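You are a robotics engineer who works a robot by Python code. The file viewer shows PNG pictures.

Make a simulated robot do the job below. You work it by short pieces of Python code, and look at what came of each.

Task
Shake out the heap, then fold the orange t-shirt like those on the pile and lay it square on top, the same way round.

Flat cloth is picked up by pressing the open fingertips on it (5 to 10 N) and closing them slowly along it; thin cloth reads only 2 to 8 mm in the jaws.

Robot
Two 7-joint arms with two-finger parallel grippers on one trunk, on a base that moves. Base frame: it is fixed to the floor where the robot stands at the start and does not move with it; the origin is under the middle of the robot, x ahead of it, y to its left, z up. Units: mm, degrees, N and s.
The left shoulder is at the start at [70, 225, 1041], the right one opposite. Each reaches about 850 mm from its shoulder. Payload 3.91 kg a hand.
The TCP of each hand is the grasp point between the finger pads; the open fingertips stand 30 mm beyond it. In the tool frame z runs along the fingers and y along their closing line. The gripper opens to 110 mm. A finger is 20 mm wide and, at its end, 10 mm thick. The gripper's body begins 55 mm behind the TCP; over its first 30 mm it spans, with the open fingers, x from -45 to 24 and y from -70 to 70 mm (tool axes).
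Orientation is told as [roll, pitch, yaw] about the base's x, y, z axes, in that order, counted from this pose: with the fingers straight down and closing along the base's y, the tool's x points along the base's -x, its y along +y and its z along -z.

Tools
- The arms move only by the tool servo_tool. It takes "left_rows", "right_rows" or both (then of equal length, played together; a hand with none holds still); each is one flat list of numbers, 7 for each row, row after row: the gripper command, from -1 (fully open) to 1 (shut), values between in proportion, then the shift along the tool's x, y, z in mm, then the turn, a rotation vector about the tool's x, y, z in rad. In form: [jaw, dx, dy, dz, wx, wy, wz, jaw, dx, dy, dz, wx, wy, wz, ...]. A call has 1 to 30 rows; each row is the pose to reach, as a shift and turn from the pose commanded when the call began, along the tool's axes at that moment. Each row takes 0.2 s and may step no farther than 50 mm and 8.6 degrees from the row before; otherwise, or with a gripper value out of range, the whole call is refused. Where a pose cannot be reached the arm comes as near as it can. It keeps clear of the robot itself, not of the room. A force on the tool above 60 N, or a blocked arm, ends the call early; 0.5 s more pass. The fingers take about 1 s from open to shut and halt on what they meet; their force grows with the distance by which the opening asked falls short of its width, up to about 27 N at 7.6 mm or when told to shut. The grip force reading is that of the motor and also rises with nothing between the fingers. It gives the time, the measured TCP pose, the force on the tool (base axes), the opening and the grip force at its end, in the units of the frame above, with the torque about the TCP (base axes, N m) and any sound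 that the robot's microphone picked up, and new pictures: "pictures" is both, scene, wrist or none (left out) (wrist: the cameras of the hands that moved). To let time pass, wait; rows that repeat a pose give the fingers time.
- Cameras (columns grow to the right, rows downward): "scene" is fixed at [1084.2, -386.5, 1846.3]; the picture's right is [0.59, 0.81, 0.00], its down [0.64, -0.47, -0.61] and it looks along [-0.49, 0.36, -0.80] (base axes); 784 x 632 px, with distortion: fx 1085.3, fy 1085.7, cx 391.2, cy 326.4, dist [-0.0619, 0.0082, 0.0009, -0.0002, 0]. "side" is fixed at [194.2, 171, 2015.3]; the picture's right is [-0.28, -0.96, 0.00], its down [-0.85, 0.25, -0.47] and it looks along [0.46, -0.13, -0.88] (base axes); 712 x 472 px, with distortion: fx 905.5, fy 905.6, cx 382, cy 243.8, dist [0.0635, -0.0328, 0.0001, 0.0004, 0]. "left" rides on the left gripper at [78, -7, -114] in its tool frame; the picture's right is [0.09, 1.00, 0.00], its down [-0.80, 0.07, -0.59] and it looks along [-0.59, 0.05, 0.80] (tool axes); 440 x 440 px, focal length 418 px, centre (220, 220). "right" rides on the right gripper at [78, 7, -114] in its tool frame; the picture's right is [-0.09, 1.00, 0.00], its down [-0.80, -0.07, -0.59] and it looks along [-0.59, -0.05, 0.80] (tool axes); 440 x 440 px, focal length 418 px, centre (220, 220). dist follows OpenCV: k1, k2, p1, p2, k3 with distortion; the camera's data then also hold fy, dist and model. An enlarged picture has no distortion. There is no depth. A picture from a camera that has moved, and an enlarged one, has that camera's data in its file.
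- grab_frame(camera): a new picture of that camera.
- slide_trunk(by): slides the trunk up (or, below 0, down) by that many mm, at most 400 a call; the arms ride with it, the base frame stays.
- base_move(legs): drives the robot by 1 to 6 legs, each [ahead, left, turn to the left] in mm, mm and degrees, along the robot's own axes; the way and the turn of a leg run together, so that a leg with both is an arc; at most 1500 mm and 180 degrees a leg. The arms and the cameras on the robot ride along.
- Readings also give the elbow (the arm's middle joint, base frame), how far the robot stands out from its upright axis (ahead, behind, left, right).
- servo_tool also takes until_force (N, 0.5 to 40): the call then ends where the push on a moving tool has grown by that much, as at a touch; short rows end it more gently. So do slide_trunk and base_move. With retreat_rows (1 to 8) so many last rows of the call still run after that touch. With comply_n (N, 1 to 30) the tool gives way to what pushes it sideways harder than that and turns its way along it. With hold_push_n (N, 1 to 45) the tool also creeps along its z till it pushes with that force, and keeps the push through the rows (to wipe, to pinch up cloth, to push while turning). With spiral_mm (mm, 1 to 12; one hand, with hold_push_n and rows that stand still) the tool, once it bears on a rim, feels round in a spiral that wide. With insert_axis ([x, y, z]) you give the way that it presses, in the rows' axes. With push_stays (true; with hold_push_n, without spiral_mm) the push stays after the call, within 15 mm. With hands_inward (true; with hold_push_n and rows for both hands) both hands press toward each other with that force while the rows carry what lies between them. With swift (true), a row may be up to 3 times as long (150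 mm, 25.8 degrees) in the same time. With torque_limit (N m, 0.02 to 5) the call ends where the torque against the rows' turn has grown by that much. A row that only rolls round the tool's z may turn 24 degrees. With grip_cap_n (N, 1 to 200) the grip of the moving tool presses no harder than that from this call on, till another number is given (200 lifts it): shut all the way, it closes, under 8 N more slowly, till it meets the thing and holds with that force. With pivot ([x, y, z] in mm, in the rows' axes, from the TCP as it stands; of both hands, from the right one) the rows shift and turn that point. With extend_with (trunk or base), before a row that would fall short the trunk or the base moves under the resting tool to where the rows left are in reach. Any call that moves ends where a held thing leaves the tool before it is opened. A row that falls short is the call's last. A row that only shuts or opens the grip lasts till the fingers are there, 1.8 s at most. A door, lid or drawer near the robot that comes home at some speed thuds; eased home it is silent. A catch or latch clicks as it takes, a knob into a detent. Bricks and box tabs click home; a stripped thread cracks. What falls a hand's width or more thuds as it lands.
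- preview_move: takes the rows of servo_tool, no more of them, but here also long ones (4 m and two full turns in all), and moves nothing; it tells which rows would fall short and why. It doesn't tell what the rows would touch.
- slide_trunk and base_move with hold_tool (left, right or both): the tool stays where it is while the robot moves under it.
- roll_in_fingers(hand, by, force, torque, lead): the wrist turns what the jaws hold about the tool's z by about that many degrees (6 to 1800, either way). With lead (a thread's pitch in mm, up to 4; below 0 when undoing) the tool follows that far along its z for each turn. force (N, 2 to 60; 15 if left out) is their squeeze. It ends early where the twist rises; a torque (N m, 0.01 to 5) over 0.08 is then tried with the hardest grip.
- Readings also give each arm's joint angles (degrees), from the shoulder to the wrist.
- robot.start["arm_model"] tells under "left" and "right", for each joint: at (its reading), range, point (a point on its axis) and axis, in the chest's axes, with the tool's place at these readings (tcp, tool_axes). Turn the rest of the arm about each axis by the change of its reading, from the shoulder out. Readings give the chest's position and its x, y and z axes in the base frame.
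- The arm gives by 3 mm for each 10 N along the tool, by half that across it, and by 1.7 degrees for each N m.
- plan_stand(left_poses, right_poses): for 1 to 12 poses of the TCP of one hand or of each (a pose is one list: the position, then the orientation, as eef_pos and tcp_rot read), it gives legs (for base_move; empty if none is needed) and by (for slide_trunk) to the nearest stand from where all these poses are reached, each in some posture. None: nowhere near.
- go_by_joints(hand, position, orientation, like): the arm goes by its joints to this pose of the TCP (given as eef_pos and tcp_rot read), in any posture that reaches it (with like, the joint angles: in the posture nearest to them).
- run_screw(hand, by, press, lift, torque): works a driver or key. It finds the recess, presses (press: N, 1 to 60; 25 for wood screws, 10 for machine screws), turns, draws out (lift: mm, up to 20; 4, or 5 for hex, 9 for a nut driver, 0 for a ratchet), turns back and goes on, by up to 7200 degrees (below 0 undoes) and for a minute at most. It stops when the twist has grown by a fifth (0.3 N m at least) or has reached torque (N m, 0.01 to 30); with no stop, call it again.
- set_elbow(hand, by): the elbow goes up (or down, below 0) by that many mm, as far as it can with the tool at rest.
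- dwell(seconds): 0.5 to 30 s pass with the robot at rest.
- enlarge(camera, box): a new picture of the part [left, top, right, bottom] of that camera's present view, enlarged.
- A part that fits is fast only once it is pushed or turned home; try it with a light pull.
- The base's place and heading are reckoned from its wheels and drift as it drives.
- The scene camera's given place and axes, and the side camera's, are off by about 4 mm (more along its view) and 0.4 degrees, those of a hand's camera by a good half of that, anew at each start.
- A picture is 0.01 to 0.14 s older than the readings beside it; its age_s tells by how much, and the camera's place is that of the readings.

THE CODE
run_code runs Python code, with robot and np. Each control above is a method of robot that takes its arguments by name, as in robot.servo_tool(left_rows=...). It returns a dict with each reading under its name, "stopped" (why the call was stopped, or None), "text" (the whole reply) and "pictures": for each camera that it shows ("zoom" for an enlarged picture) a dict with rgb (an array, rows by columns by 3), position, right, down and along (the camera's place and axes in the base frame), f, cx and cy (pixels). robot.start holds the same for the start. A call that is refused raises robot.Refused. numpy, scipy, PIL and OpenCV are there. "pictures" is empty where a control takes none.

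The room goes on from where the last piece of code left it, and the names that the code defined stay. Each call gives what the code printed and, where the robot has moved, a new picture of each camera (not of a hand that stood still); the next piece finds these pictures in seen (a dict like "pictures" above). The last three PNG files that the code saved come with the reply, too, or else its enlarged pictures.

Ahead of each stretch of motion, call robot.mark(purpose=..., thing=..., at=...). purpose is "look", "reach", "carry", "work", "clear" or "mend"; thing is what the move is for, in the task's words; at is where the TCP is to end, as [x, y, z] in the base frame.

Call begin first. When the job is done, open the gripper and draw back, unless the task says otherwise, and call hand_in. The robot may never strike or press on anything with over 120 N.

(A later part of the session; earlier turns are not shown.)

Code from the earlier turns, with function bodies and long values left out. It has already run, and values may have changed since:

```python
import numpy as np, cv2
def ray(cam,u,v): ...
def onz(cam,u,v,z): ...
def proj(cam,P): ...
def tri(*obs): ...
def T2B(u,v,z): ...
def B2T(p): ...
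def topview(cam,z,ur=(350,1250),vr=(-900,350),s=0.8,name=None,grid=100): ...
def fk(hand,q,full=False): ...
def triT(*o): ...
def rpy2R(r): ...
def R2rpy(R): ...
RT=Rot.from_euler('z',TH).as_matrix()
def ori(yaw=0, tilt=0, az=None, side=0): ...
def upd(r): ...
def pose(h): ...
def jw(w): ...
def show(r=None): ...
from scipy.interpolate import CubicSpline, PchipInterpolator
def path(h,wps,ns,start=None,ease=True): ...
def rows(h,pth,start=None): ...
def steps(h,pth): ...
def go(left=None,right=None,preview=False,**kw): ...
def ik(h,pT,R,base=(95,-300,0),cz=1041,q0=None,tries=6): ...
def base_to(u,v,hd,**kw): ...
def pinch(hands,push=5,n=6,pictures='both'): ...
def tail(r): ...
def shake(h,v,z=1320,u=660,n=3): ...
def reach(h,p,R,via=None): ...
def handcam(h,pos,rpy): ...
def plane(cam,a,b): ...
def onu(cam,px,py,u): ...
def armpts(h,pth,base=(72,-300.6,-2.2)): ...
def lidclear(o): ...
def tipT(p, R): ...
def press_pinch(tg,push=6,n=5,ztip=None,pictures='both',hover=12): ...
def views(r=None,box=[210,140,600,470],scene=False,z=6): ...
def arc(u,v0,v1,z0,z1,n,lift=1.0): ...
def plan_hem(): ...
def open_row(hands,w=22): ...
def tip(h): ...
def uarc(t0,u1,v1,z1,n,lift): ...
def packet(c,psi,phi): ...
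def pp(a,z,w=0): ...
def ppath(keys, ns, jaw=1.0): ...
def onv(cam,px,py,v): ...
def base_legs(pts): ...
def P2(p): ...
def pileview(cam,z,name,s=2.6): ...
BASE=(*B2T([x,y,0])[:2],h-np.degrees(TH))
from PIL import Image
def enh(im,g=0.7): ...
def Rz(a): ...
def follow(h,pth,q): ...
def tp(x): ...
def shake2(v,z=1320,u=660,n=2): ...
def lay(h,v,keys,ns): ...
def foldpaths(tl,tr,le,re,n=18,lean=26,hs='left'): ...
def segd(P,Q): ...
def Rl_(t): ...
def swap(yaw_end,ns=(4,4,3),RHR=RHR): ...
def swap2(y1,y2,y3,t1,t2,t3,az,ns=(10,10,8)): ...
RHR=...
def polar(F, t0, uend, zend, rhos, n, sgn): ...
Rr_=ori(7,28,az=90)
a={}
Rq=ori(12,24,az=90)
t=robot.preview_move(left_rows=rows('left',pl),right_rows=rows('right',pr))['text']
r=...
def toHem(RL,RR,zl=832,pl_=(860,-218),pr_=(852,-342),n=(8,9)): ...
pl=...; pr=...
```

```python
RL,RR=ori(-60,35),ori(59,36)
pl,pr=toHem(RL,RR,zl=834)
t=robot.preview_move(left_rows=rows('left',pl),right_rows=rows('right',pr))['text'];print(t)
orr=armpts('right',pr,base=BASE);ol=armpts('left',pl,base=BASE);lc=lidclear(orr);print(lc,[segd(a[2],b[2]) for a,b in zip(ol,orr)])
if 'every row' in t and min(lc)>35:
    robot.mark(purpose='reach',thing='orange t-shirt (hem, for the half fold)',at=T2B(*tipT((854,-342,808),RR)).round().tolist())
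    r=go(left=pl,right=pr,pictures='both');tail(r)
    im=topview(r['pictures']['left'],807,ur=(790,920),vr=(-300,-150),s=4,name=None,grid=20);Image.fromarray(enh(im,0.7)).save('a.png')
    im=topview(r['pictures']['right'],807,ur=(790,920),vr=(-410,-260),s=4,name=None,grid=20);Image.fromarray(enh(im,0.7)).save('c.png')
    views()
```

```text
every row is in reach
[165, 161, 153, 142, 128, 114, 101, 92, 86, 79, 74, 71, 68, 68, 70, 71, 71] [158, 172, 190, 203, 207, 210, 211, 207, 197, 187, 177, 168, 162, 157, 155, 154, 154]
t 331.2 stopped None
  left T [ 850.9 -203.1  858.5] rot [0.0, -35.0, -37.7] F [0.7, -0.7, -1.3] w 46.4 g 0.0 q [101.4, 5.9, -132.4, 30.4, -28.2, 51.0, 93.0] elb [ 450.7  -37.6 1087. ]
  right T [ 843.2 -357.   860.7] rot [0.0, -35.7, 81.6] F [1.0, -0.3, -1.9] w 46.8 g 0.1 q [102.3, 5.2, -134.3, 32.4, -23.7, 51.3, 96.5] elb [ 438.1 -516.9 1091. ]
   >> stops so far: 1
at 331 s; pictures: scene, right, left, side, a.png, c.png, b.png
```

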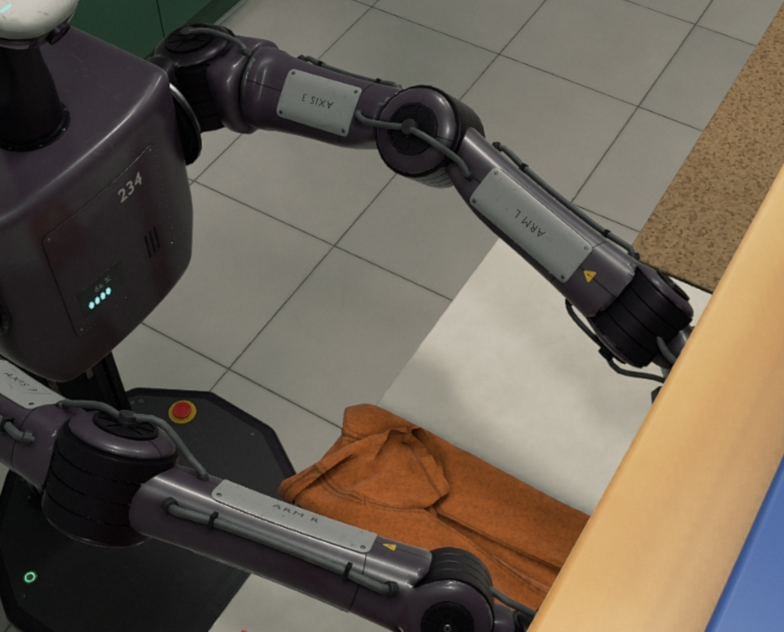

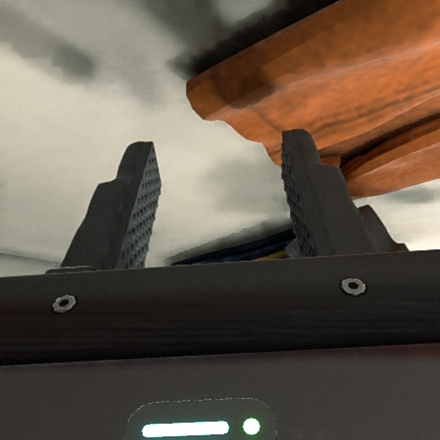

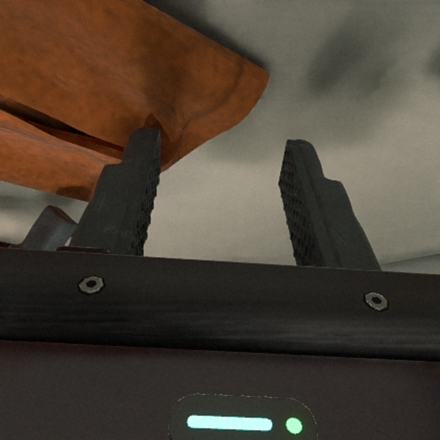

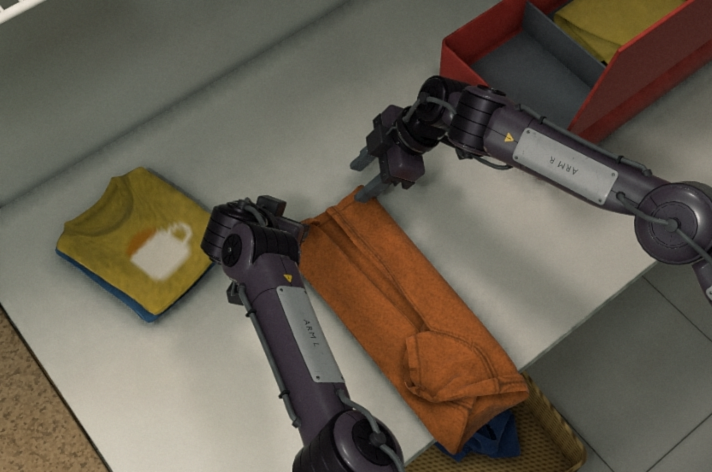

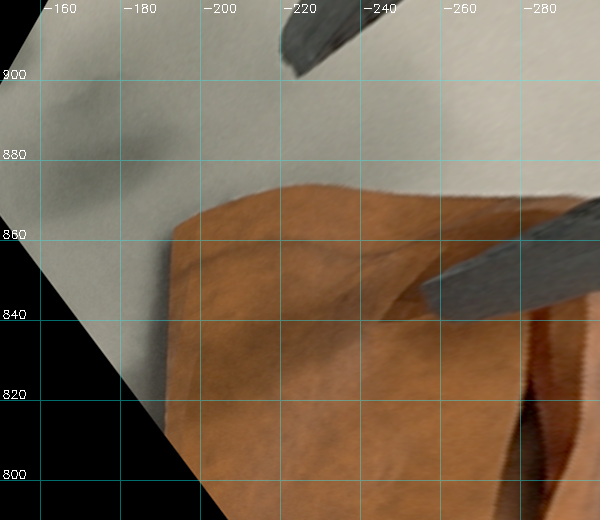

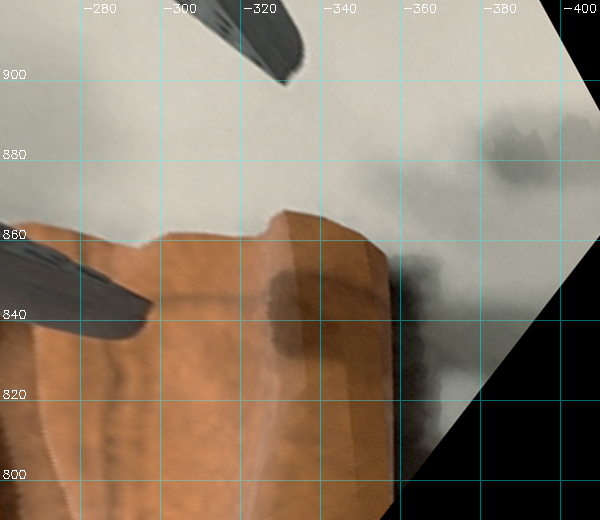

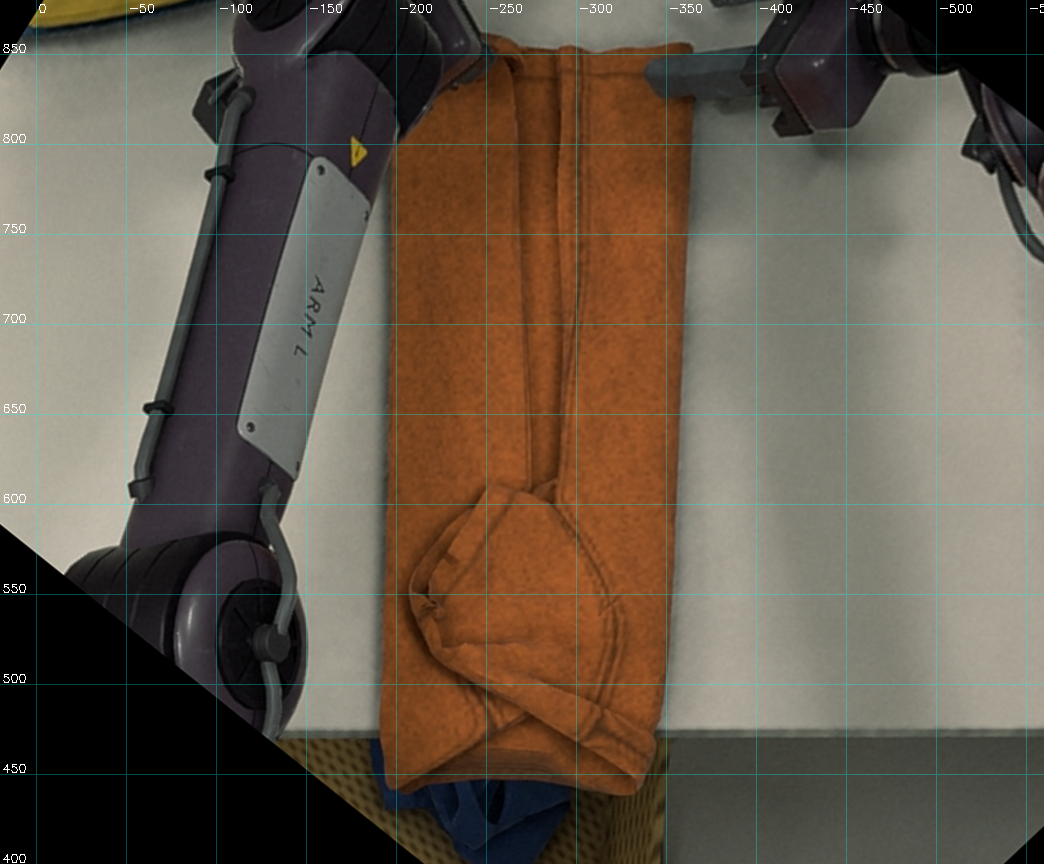

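```python
r=press_pinch({'left':((860,-219),RL),'right':((853,-341),RR)},ztip=802.6,push=6,hover=12)
views()
print(tip('left'),tip('right'))
```

```text
t 332.7 stopped None
  left T [ 851.5 -203.2  834.3] rot [-0.1, -35.2, -37.6] F [1.7, 0.3, 4.3] w 46.4 g 0.1 q [98.5, 5.5, -132.1, 28.8, -27.0, 50.0, 92.4] elb [ 453.1  -39.6 1072. ]
  right T [ 844.1 -356.3  834.1] rot [-0.3, -36.3, 81.8] F [1.1, 0.6, 3.3] w 47.2 g 0.1 q [99.0, 5.1, -133.5, 31.1, -22.3, 49.6, 95.5] elb [ 440.7 -515.9 1074. ]
   >> stops so far: 1
t 335.6 stopped None
  left T [ 851.1 -206.2  833.9] rot [-0.2, -35.2, -37.6] F [-0.8, -1.6, 7.3] w 4.3 g 24.3 q [97.7, 4.5, -132.4, 27.0, -26.8, 50.9, 92.6] elb [ 453.9  -45.4 1067. ]
  right T [ 844.7 -353.3  833.5] rot [-0.4, -36.4, 81.7] F [-0.8, -0.6, 7.9] w 3.5 g 26.7 q [98.2, 4.1, -133.6, 29.5, -22.3, 49.9, 95.6] elb [ 441.7 -510.8 1070. ]
   >> stops so far: 1
[ 859.6 -221.2  809.4] [ 854.  -338.1  809.4]
at 336 s; pictures: scene, right, left, side, b.png
```

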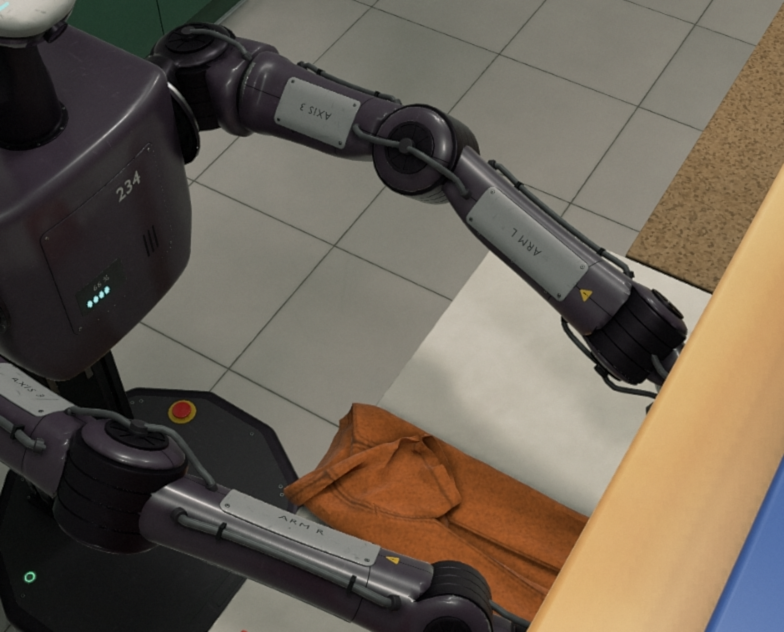

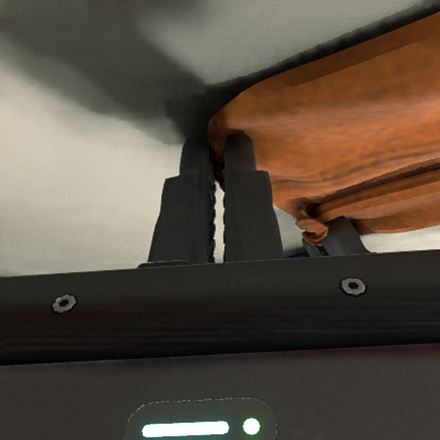

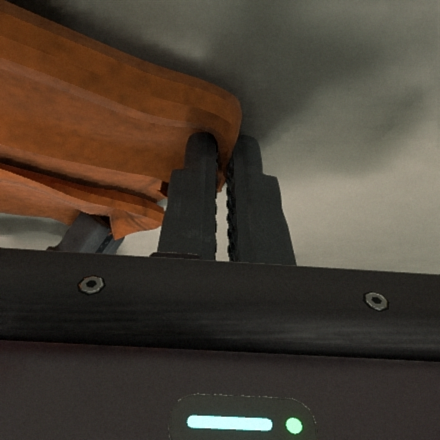

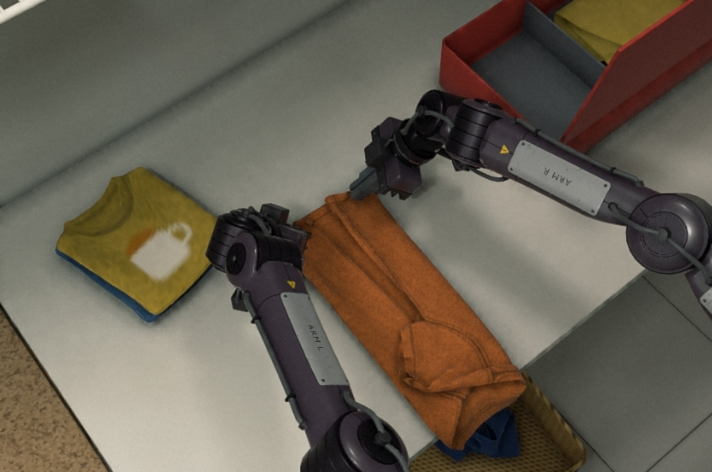

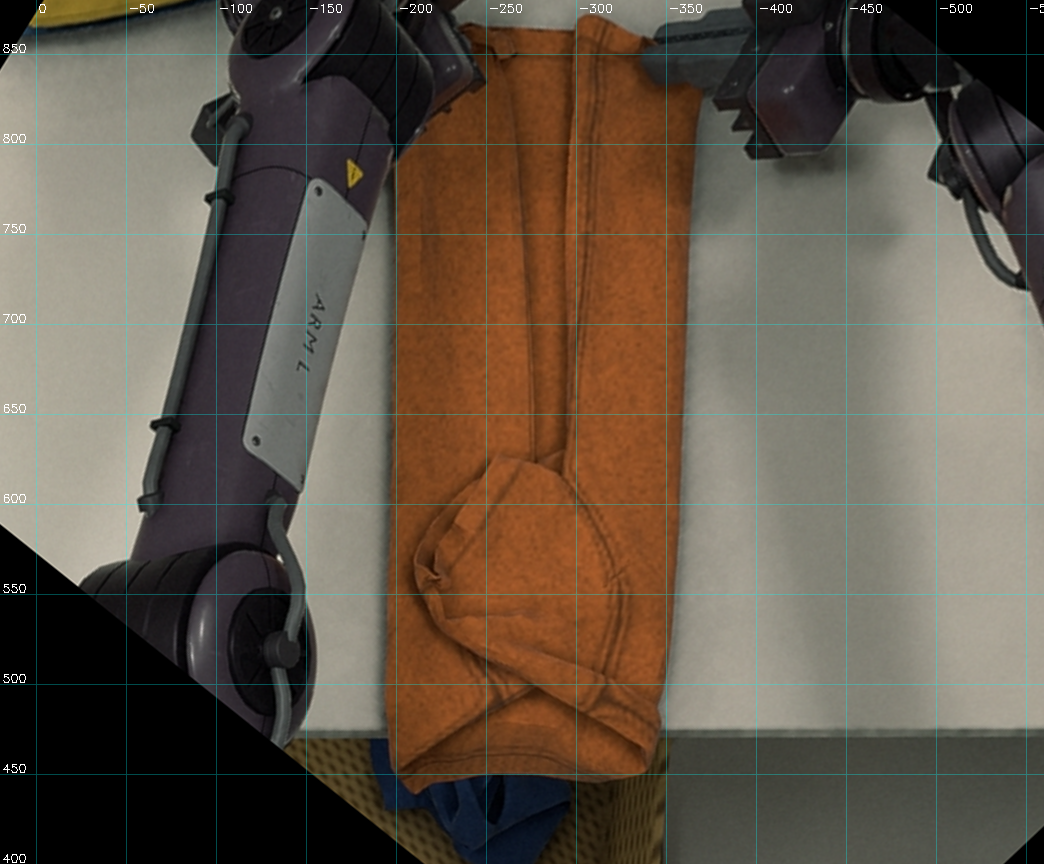

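```python
def halfarc(h,t0,vend,uend,zend,y0,y1,t_0,t_1,n=24,F=660):
    out=[]
    rhos=[t0[0]-F,t0[0]-F-8,174,163,167,F-uend]
    for i in range(1,n+1):
        s=i/n; s=s-0.55*np.sin(2*np.pi*s)/(2*np.pi); a=180*s
        rho=PchipInterpolator([0,45,90,135,160,180],rhos)(a)
        p=np.array([F+rho*np.cos(np.radians(a)),t0[1]+(vend-t0[1])*s,t0[2]+(zend-t0[2])*s**2+rho*np.sin(np.radians(a))])
        R=ori(y0+(y1-y0)*s,t_0+(t_1-t_0)*s)
        out.append((tipT(p,R),R,1.0))
    return out
tl,tr=tip('left'),tip('right')
pl=halfarc('left',tl,-211,483,830,-60,-103,35,24);pr=halfarc('right',tr,-325,479,830,59,103,36,24)
r=go(left=pl,right=pr,preview=True)
orr=armpts('right',pr,base=BASE);ol=armpts('left',pl,base=BASE);print(lidclear(orr),[segd(a[2],b[2]) for a,b in zip(ol,orr)])
```

```text
[('left', (np.float64(35.4), np.float64(2.9))), ('right', (np.float64(34.9), np.float64(2.9)))]
every row is in reach
[77, 77, 76, 75, 74, 72, 70, 69, 69, 76, 81, 84, 89, 97, 108, 119, 130, 139, 147, 154, 159, 164, 168, 171] [147, 147, 147, 147, 147, 147, 146, 146, 146, 146, 145, 144, 144, 143, 142, 141, 141, 140, 139, 139, 138, 138, 138, 137]
at 336 s; pictures: scene, side
```

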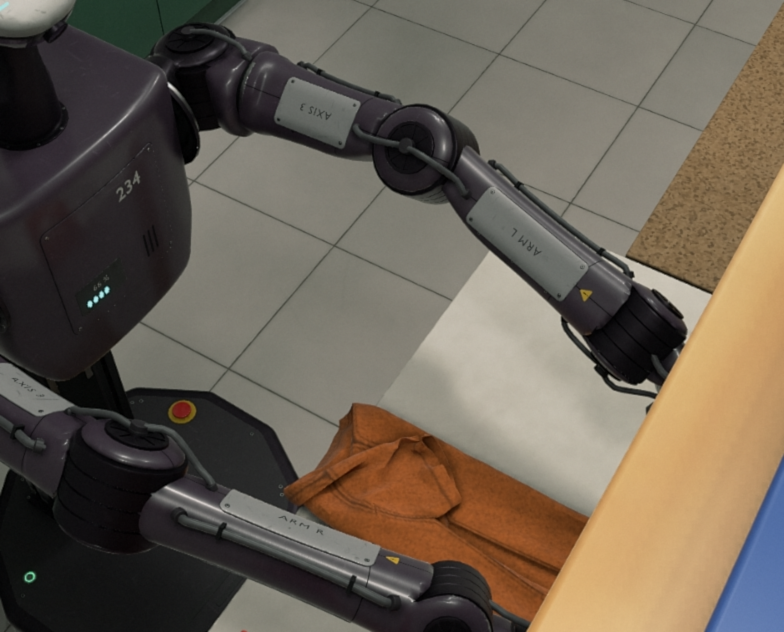

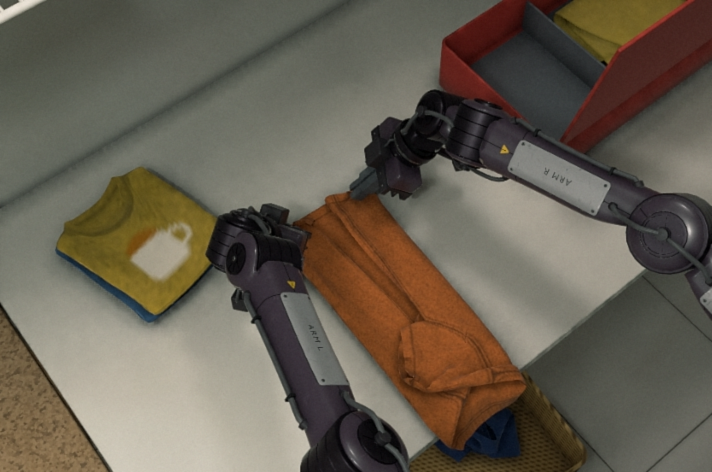

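```python
robot.mark(purpose='work',thing='orange t-shirt (fold it in half)',at=T2B(*pr[-1][0]).round().tolist())
r=go(left=pl,right=pr,pictures='both');tail(r)
views(scene=True,z=12)
```

```text
t 341.6 stopped None
  left T [ 487.8 -200.8  853.1] rot [-0.2, -23.8, -80.1] F [-0.8, -0.6, 1.6] w 4.3 g 24.0 q [129.8, 42.3, -126.5, 120.6, -44.7, 30.0, 72.4] elb [ 345.9  138.6 1182. ]
  right T [ 483.4 -336.9  853. ] rot [0.4, -24.2, 125.0] F [-1.0, -0.8, -0.1] w 3.5 g 26.8 q [129.2, 37.8, -126.0, 118.9, -42.0, 31.2, 72.8] elb [ 336.3 -671.9 1189. ]
   >> stops so far: 1
at 342 s; pictures: scene, right, left, side, b.png, a.png
```

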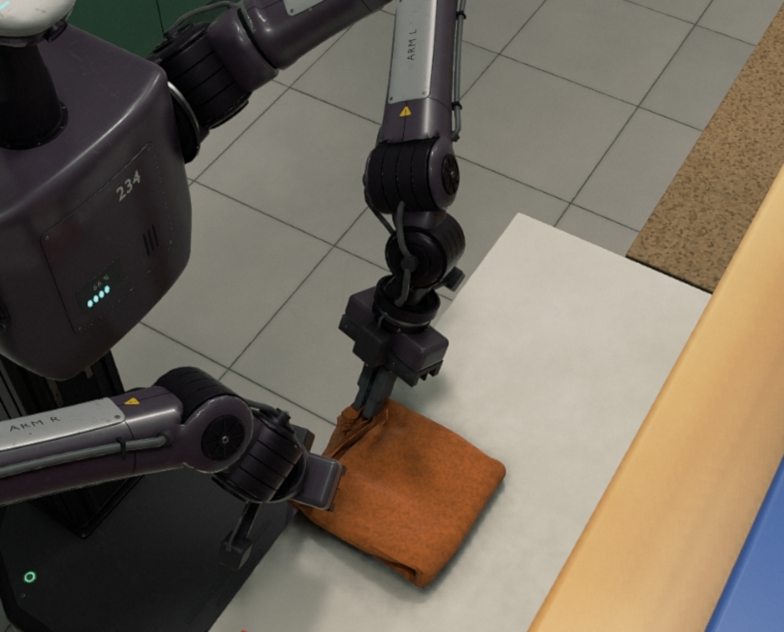

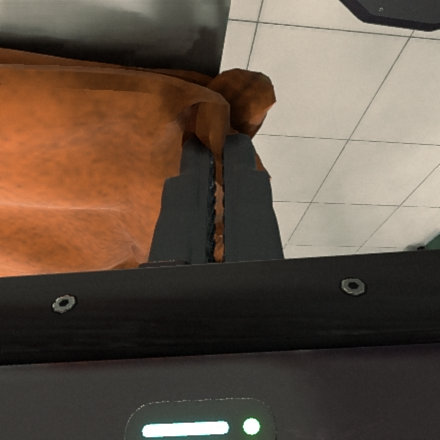

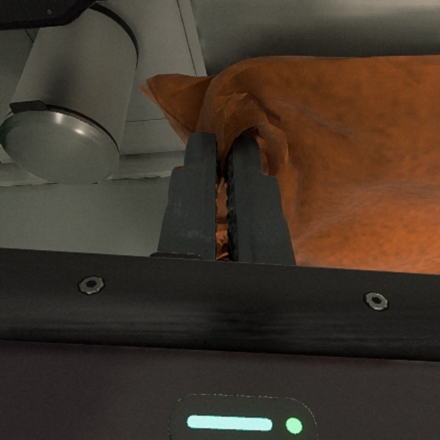

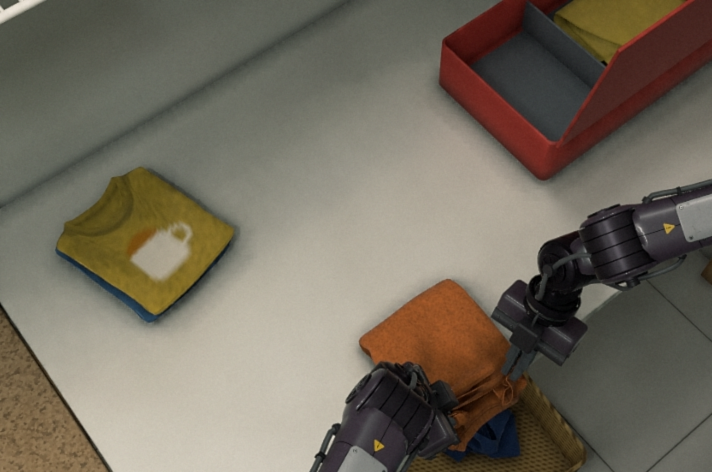

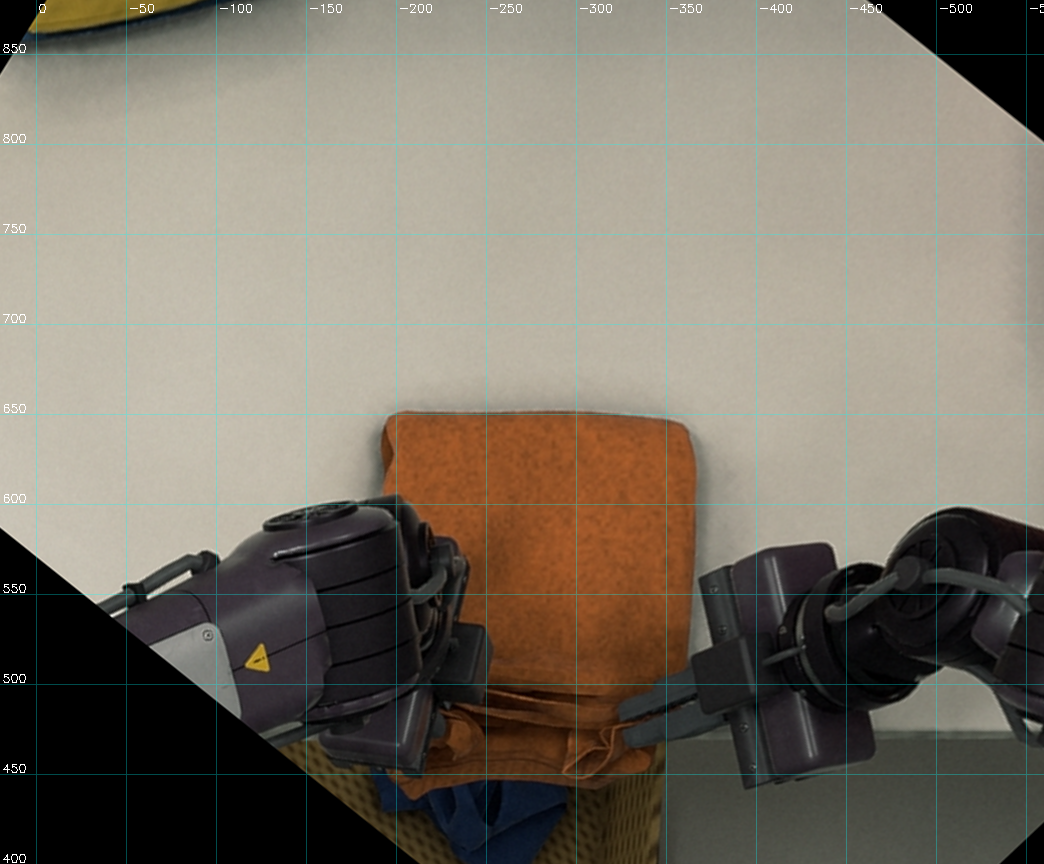

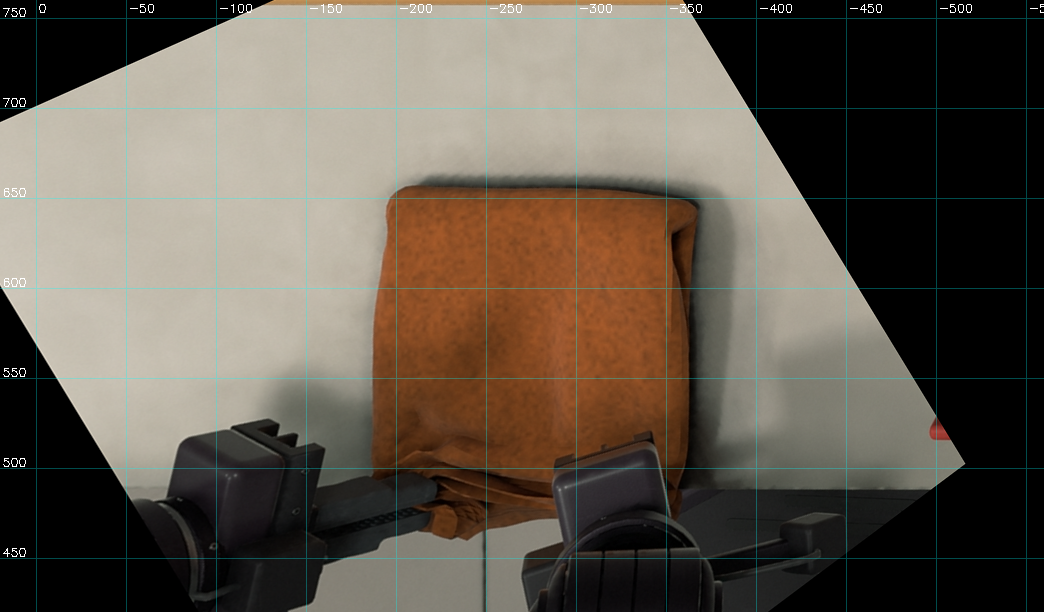

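```python
RLe,RRe=pose('left')[1],pose('right')[1]
tl,tr=tip('left'),tip('right');print(tl,tr)
pl=path('left',[(tipT(tl+np.array([-5,2,0]),RLe),RLe,1)],[2]);pr=path('right',[(tipT(tr+np.array([-5,-1,0]),RRe),RRe,1)],[2])
r=go(left=pl,right=pr,pictures='none')
robot.mark(purpose='clear',thing='orange t-shirt (hem)',at=T2B(465,-337,900).round().tolist())
a={}
for h in ('left','right'):
    p,R=pose(h);y=(RT.T@R)[:,1]
    a[h]=[(B2T(p)-4*y*np.sign(y[0])+np.array([0,0,2.0]),R,jw(22))]
r=go(**a,pictures='none')
tl,tr=tip('left'),tip('right')
pl=path('left',[(tipT(tl+np.array([-19,1,13]),RLe),RLe,None),(tipT(tl+np.array([-16,6,50]),RLe),RLe,None)],[3,3])
pr=path('right',[(tipT(tr+np.array([-19,-1,13]),RRe),RRe,None),(tipT(tr+np.array([-16,-6,50]),RRe),RRe,None)],[3,3])
t=robot.preview_move(left_rows=rows('left',pl),right_rows=rows('right',pr))['text'];print(t)
if 'every row' in t:
    r=go(left=pl,right=pr,pictures='both');tail(r)
    views(scene=True,z=14)
```

```text
[ 485.1 -212.6  825.7] [ 480.5 -325.   825.6]
t 342.4 stopped None
  left T [ 482.4 -199.   853.5] rot [-0.1, -23.9, -80.1] F [2.0, -1.3, 1.5] w 4.3 g 24.2 q [130.2, 43.2, -126.4, 121.9, -44.9, 29.6, 72.6] elb [ 342.1  142.4 1181. ]
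  right T [ 477.8 -337.8  853.2] rot [0.2, -24.1, 125.0] F [0.3, -0.3, -0.4] w 3.5 g 27.1 q [129.4, 38.5, -125.9, 120.2, -42.2, 30.6, 73.2] elb [ 333.9 -675.2 1188. ]
t 343.5 stopped None
  left T [ 478.9 -197.7  855.5] rot [-0.2, -23.9, -80.0] F [1.1, -0.6, 1.1] w 22.2 g 0.0 q [130.6, 43.8, -126.2, 122.6, -45.3, 29.7, 72.8] elb [ 340.1  145.4 1181. ]
  right T [ 473.9 -338.2  854.8] rot [0.1, -23.7, 125.1] F [0.5, -0.9, -1.1] w 22.2 g 0.1 q [130.0, 38.7, -125.6, 121.1, -42.7, 30.4, 73.7] elb [ 332.6 -675.6 1190. ]
every row is in reach
t 345.2 stopped None
  left T [ 462.6 -191.6  906. ] rot [-0.3, -23.9, -80.0] F [0.2, -0.4, -1.2] w 22.2 g 0.1 q [138.3, 46.9, -123.6, 125.5, -49.0, 36.6, 75.8] elb [ 312.7  157.7 1196. ]
  right T [ 458.7 -344.6  905. ] rot [0.3, -24.2, 125.0] F [0.0, -1.0, -2.9] w 22.2 g 0.0 q [136.8, 42.5, -122.6, 123.7, -46.1, 37.2, 76.2] elb [ 303.7 -690.8 1204. ]
   >> stops so far: 1
at 345 s; pictures: scene, right, left, side, b.png, a.png
```

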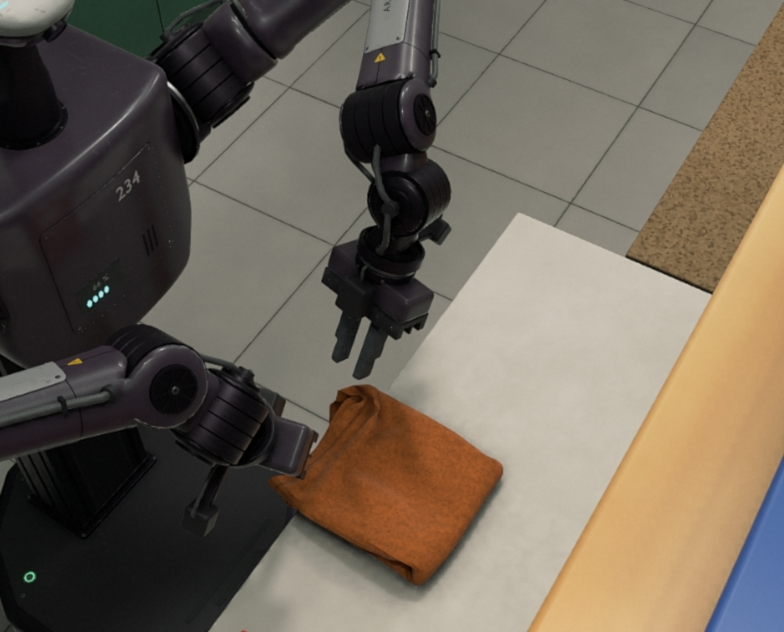

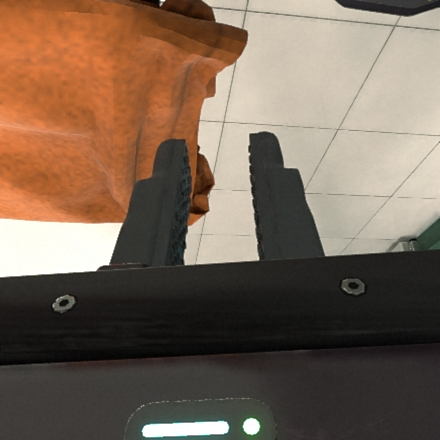

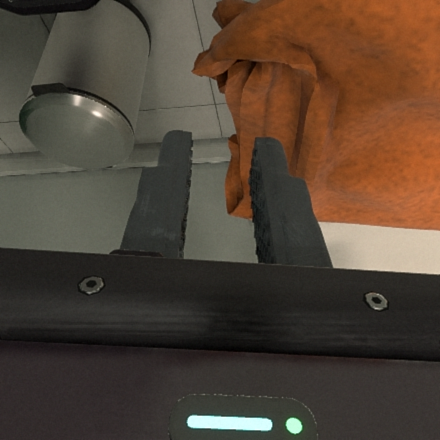

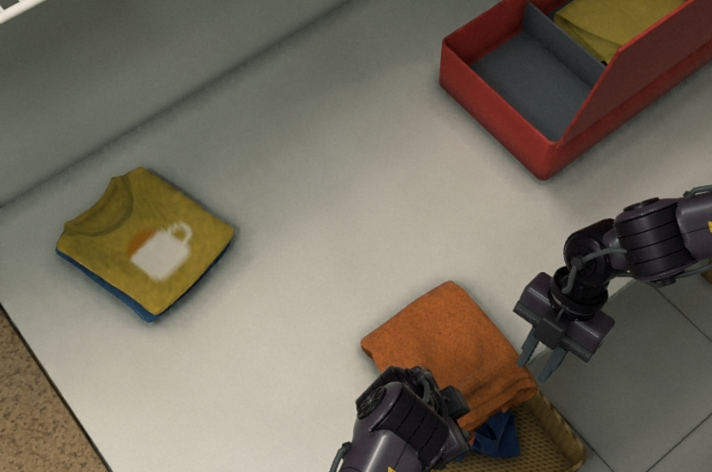

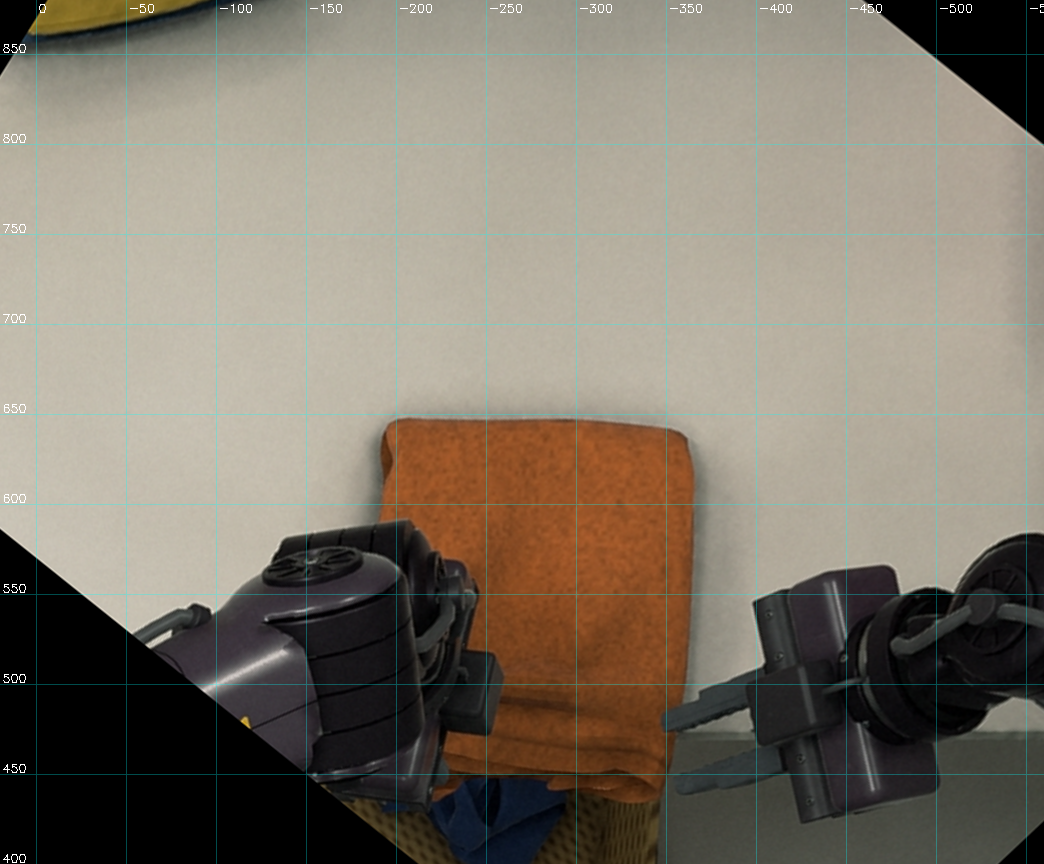

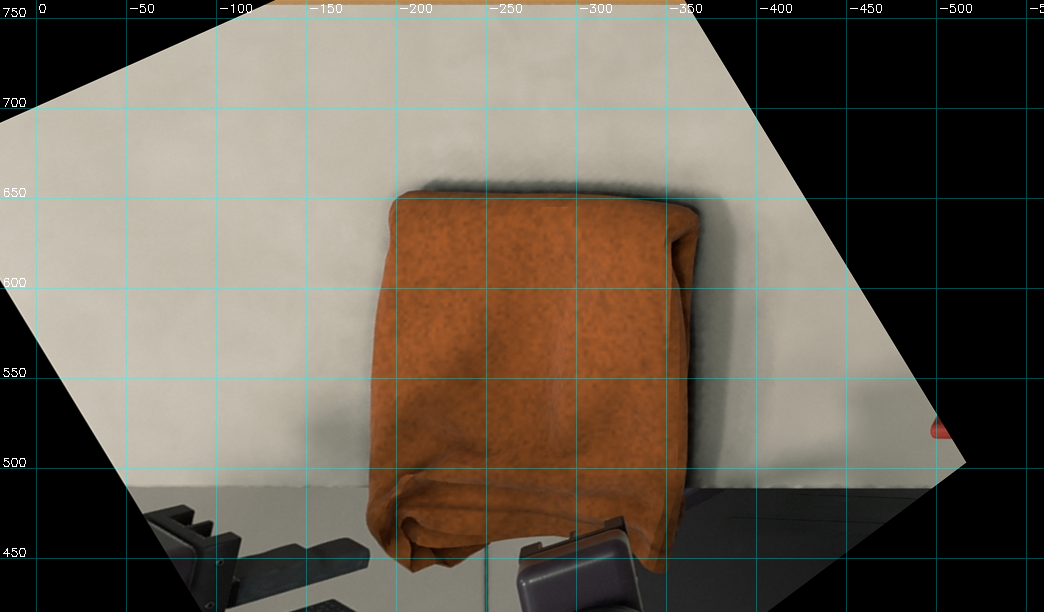

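```python
zs2=robot.enlarge(camera='scene',box=[255,370,525,600])['pictures']['zoom']
zd2=robot.enlarge(camera='side',box=[340,265,570,450])['pictures']['zoom']
Image.fromarray(enh(zs2['rgb'],0.6)).save('a.png');Image.fromarray(enh(zd2['rgb'],0.6)).resize((1068,712),Image.BICUBIC).save('b.png')
```

```text
at 345 s; pictures: a.png, b.png
```

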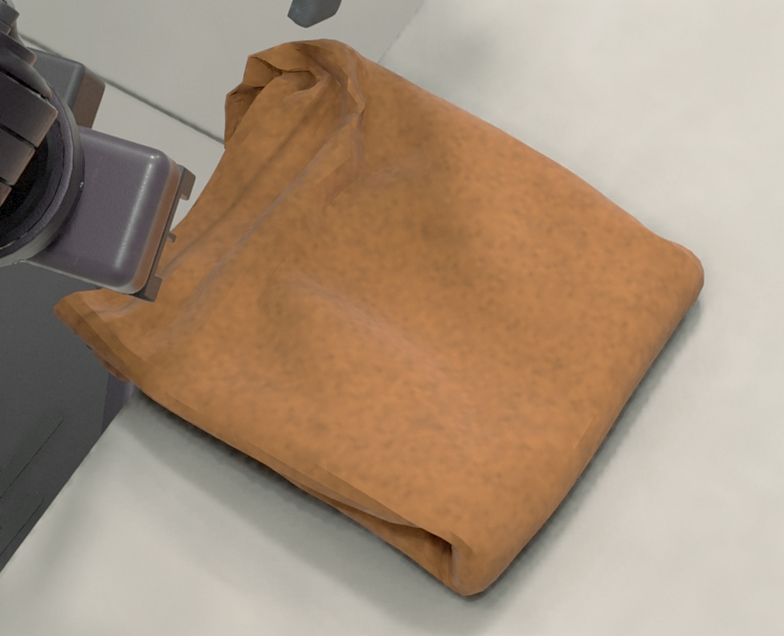

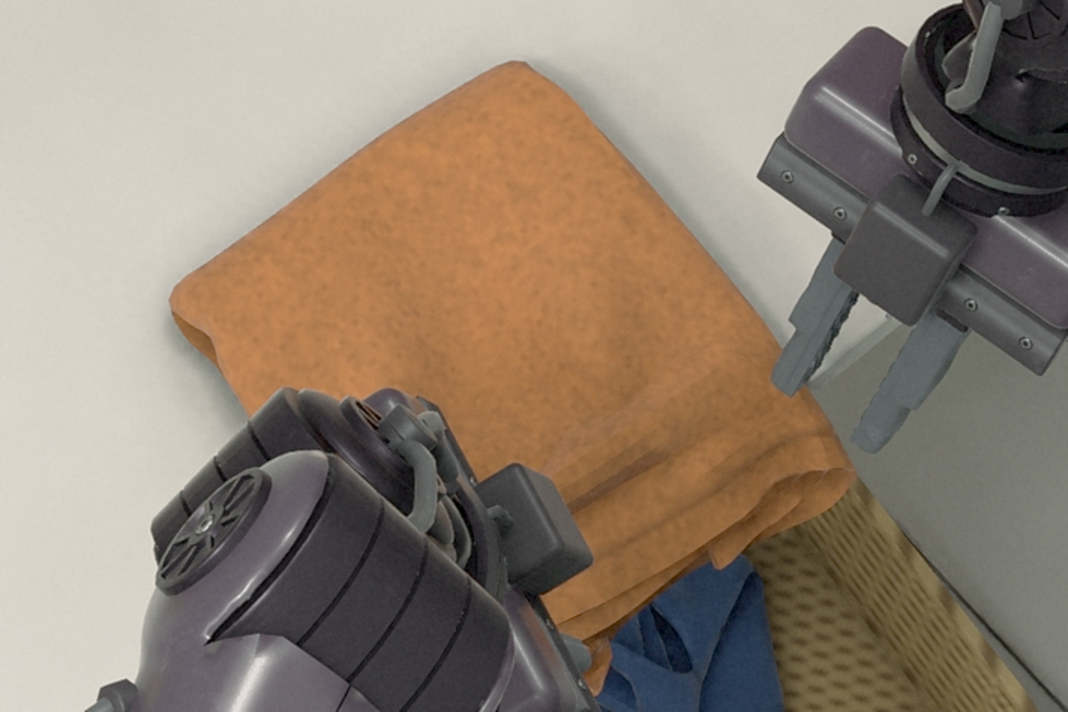

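```python
CL,CR=ori(-91,35),ori(87,8)
Ml,Mr=ori(-97,30),ori(95,16)
pl=path('left',[(tipT((560,-214,876),Ml),Ml,jw(50)),(tipT((643,-221,846),CL),CL,jw(62))],[5,5])
pr=path('right',[(tipT((556,-336,876),Mr),Mr,jw(50)),(tipT((640,-335,843),CR),CR,jw(62))],[5,5])
t=robot.preview_move(left_rows=rows('left',pl+[(tipT((643,-221,806),CL),CL,0)]),right_rows=rows('right',pr+[(tipT((640,-335,802),CR),CR,0)]))['text'];print(t)
orr=armpts('right',pr,base=BASE);lc=lidclear(orr);print(lc)
if 'every row' in t and min(lc)>35:
    robot.mark(purpose='reach',thing='orange t-shirt (folded edge)',at=T2B(*tipT((640,-335,806),CR)).round().tolist())
    r=go(left=pl,right=pr,pictures='both');tail(r)
    im=topview(r['pictures']['left'],815,ur=(570,700),vr=(-300,-150),s=4,name=None,grid=20);Image.fromarray(enh(im,0.7)).save('a.png')
    im=topview(r['pictures']['right'],815,ur=(570,700),vr=(-410,-260),s=4,name=None,grid=20);Image.fromarray(enh(im,0.7)).save('c.png')
    views(z=14)
```

```text
every row is in reach
[172, 165, 157, 146, 138, 133, 130, 129, 131, 134]
t 348.7 stopped None
  left T [ 642.8 -205.1  870.5] rot [0.2, -35.0, -68.9] F [0.8, -0.2, 1.4] w 63.2 g 0.0 q [118.2, 35.6, -123.9, 89.7, -37.6, 40.2, 70.2] elb [ 386.7  108.9 1152. ]
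  right T [ 638.9 -338.8  872.1] rot [0.3, -8.3, 109.7] F [-0.3, -0.2, 0.0] w 62.4 g 0.1 q [124.9, 12.2, -128.9, 80.6, -55.4, 41.3, 72.6] elb [ 391.7 -550.8 1201. ]
   >> stops so far: 1
at 349 s; pictures: scene, right, left, side, a.png, c.png, b.png
```

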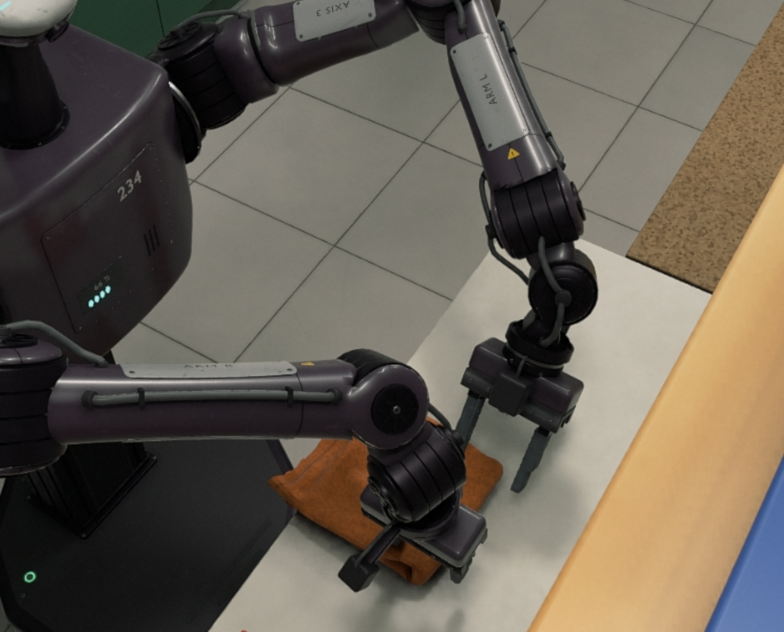

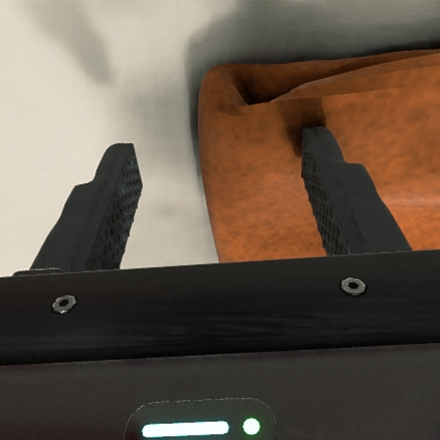

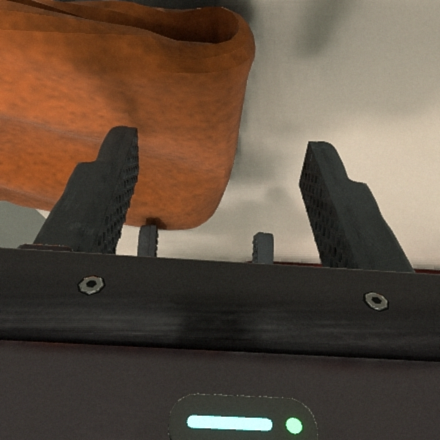

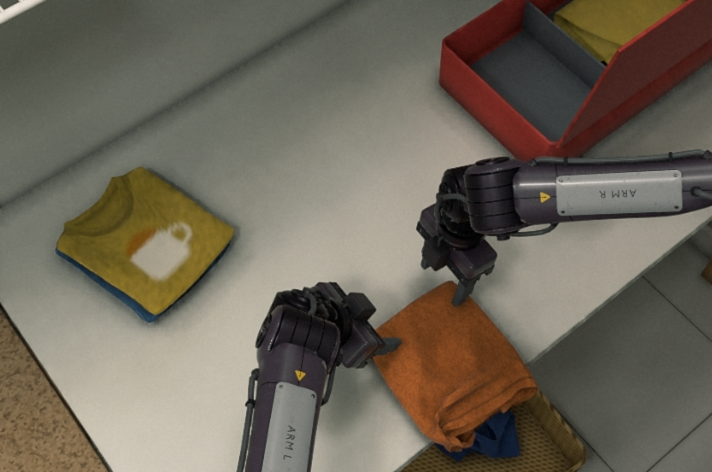

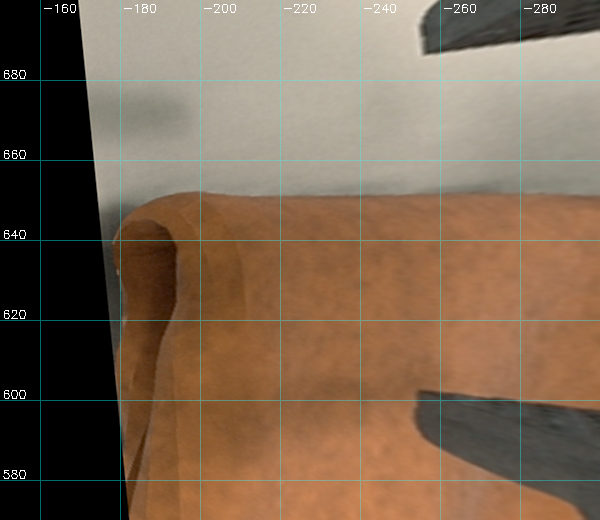

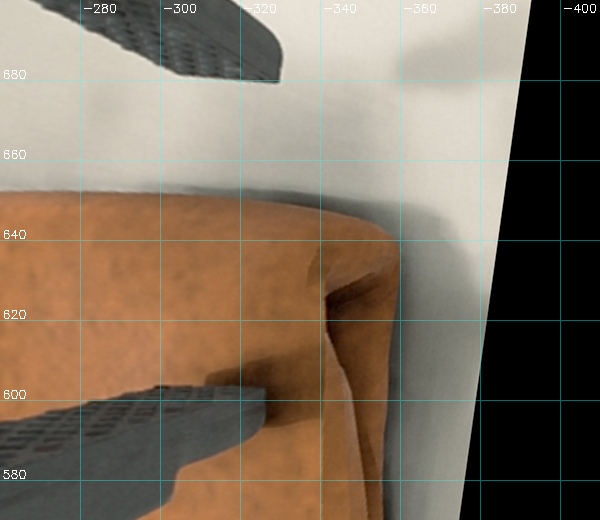

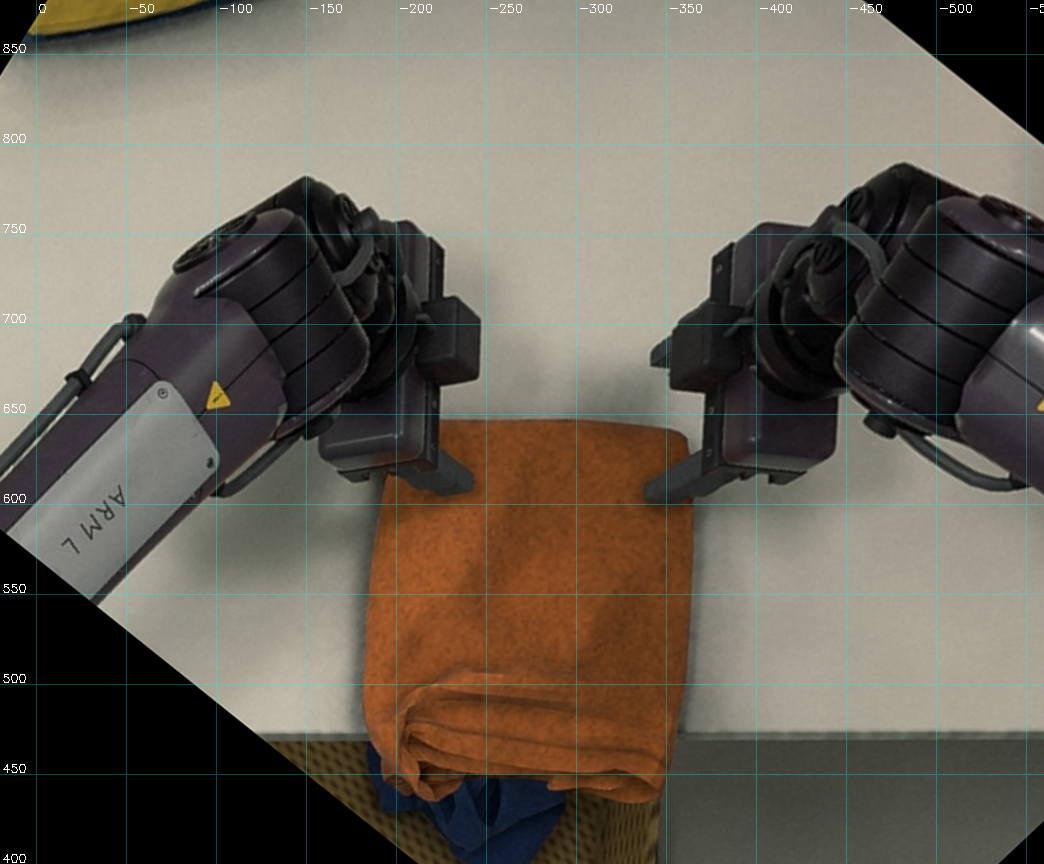

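```python
r=press_pinch({'left':((644,-217),CL),'right':((641,-331),CR)},ztip=804.8,push=6.5,n=7,hover=14)
views(scene=True,z=14)
print(tip('left'),tip('right'))
```

```text
t 350.1 stopped None
  left T [ 644.5 -199.7  837.8] rot [0.1, -35.1, -68.8] F [0.1, 0.1, 6.1] w 63.2 g 0.0 q [114.3, 35.7, -124.7, 88.6, -35.9, 38.3, 68.1] elb [ 394.3  109.  1136. ]
  right T [ 641.2 -334.9  839. ] rot [0.3, -7.9, 109.2] F [0.0, -0.8, 6.6] w 62.4 g 0.6 q [120.6, 11.3, -129.0, 79.6, -54.1, 37.9, 73.4] elb [ 403.4 -545.9 1183. ]
   >> stops so far: 1
t 353.5 stopped None
  left T [ 644.9 -200.4  837.6] rot [0.4, -35.0, -68.8] F [-0.3, 0.9, 6.8] w 7.0 g 20.7 q [114.1, 35.7, -124.4, 88.7, -36.0, 37.7, 68.1] elb [ 394.3  109.  1135. ]
  right T [ 640.7 -335.   840.6] rot [0.0, -8.1, 109.1] F [-1.3, 0.2, 5.9] w 7.4 g 19.2 q [120.7, 11.7, -128.7, 80.0, -54.2, 37.4, 73.5] elb [ 402.3 -548.7 1183. ]
   >> stops so far: 1
[ 644.8 -217.6  813. ] [ 640.9 -330.8  810.9]
at 353 s; pictures: scene, right, left, side, b.png, a.png
```

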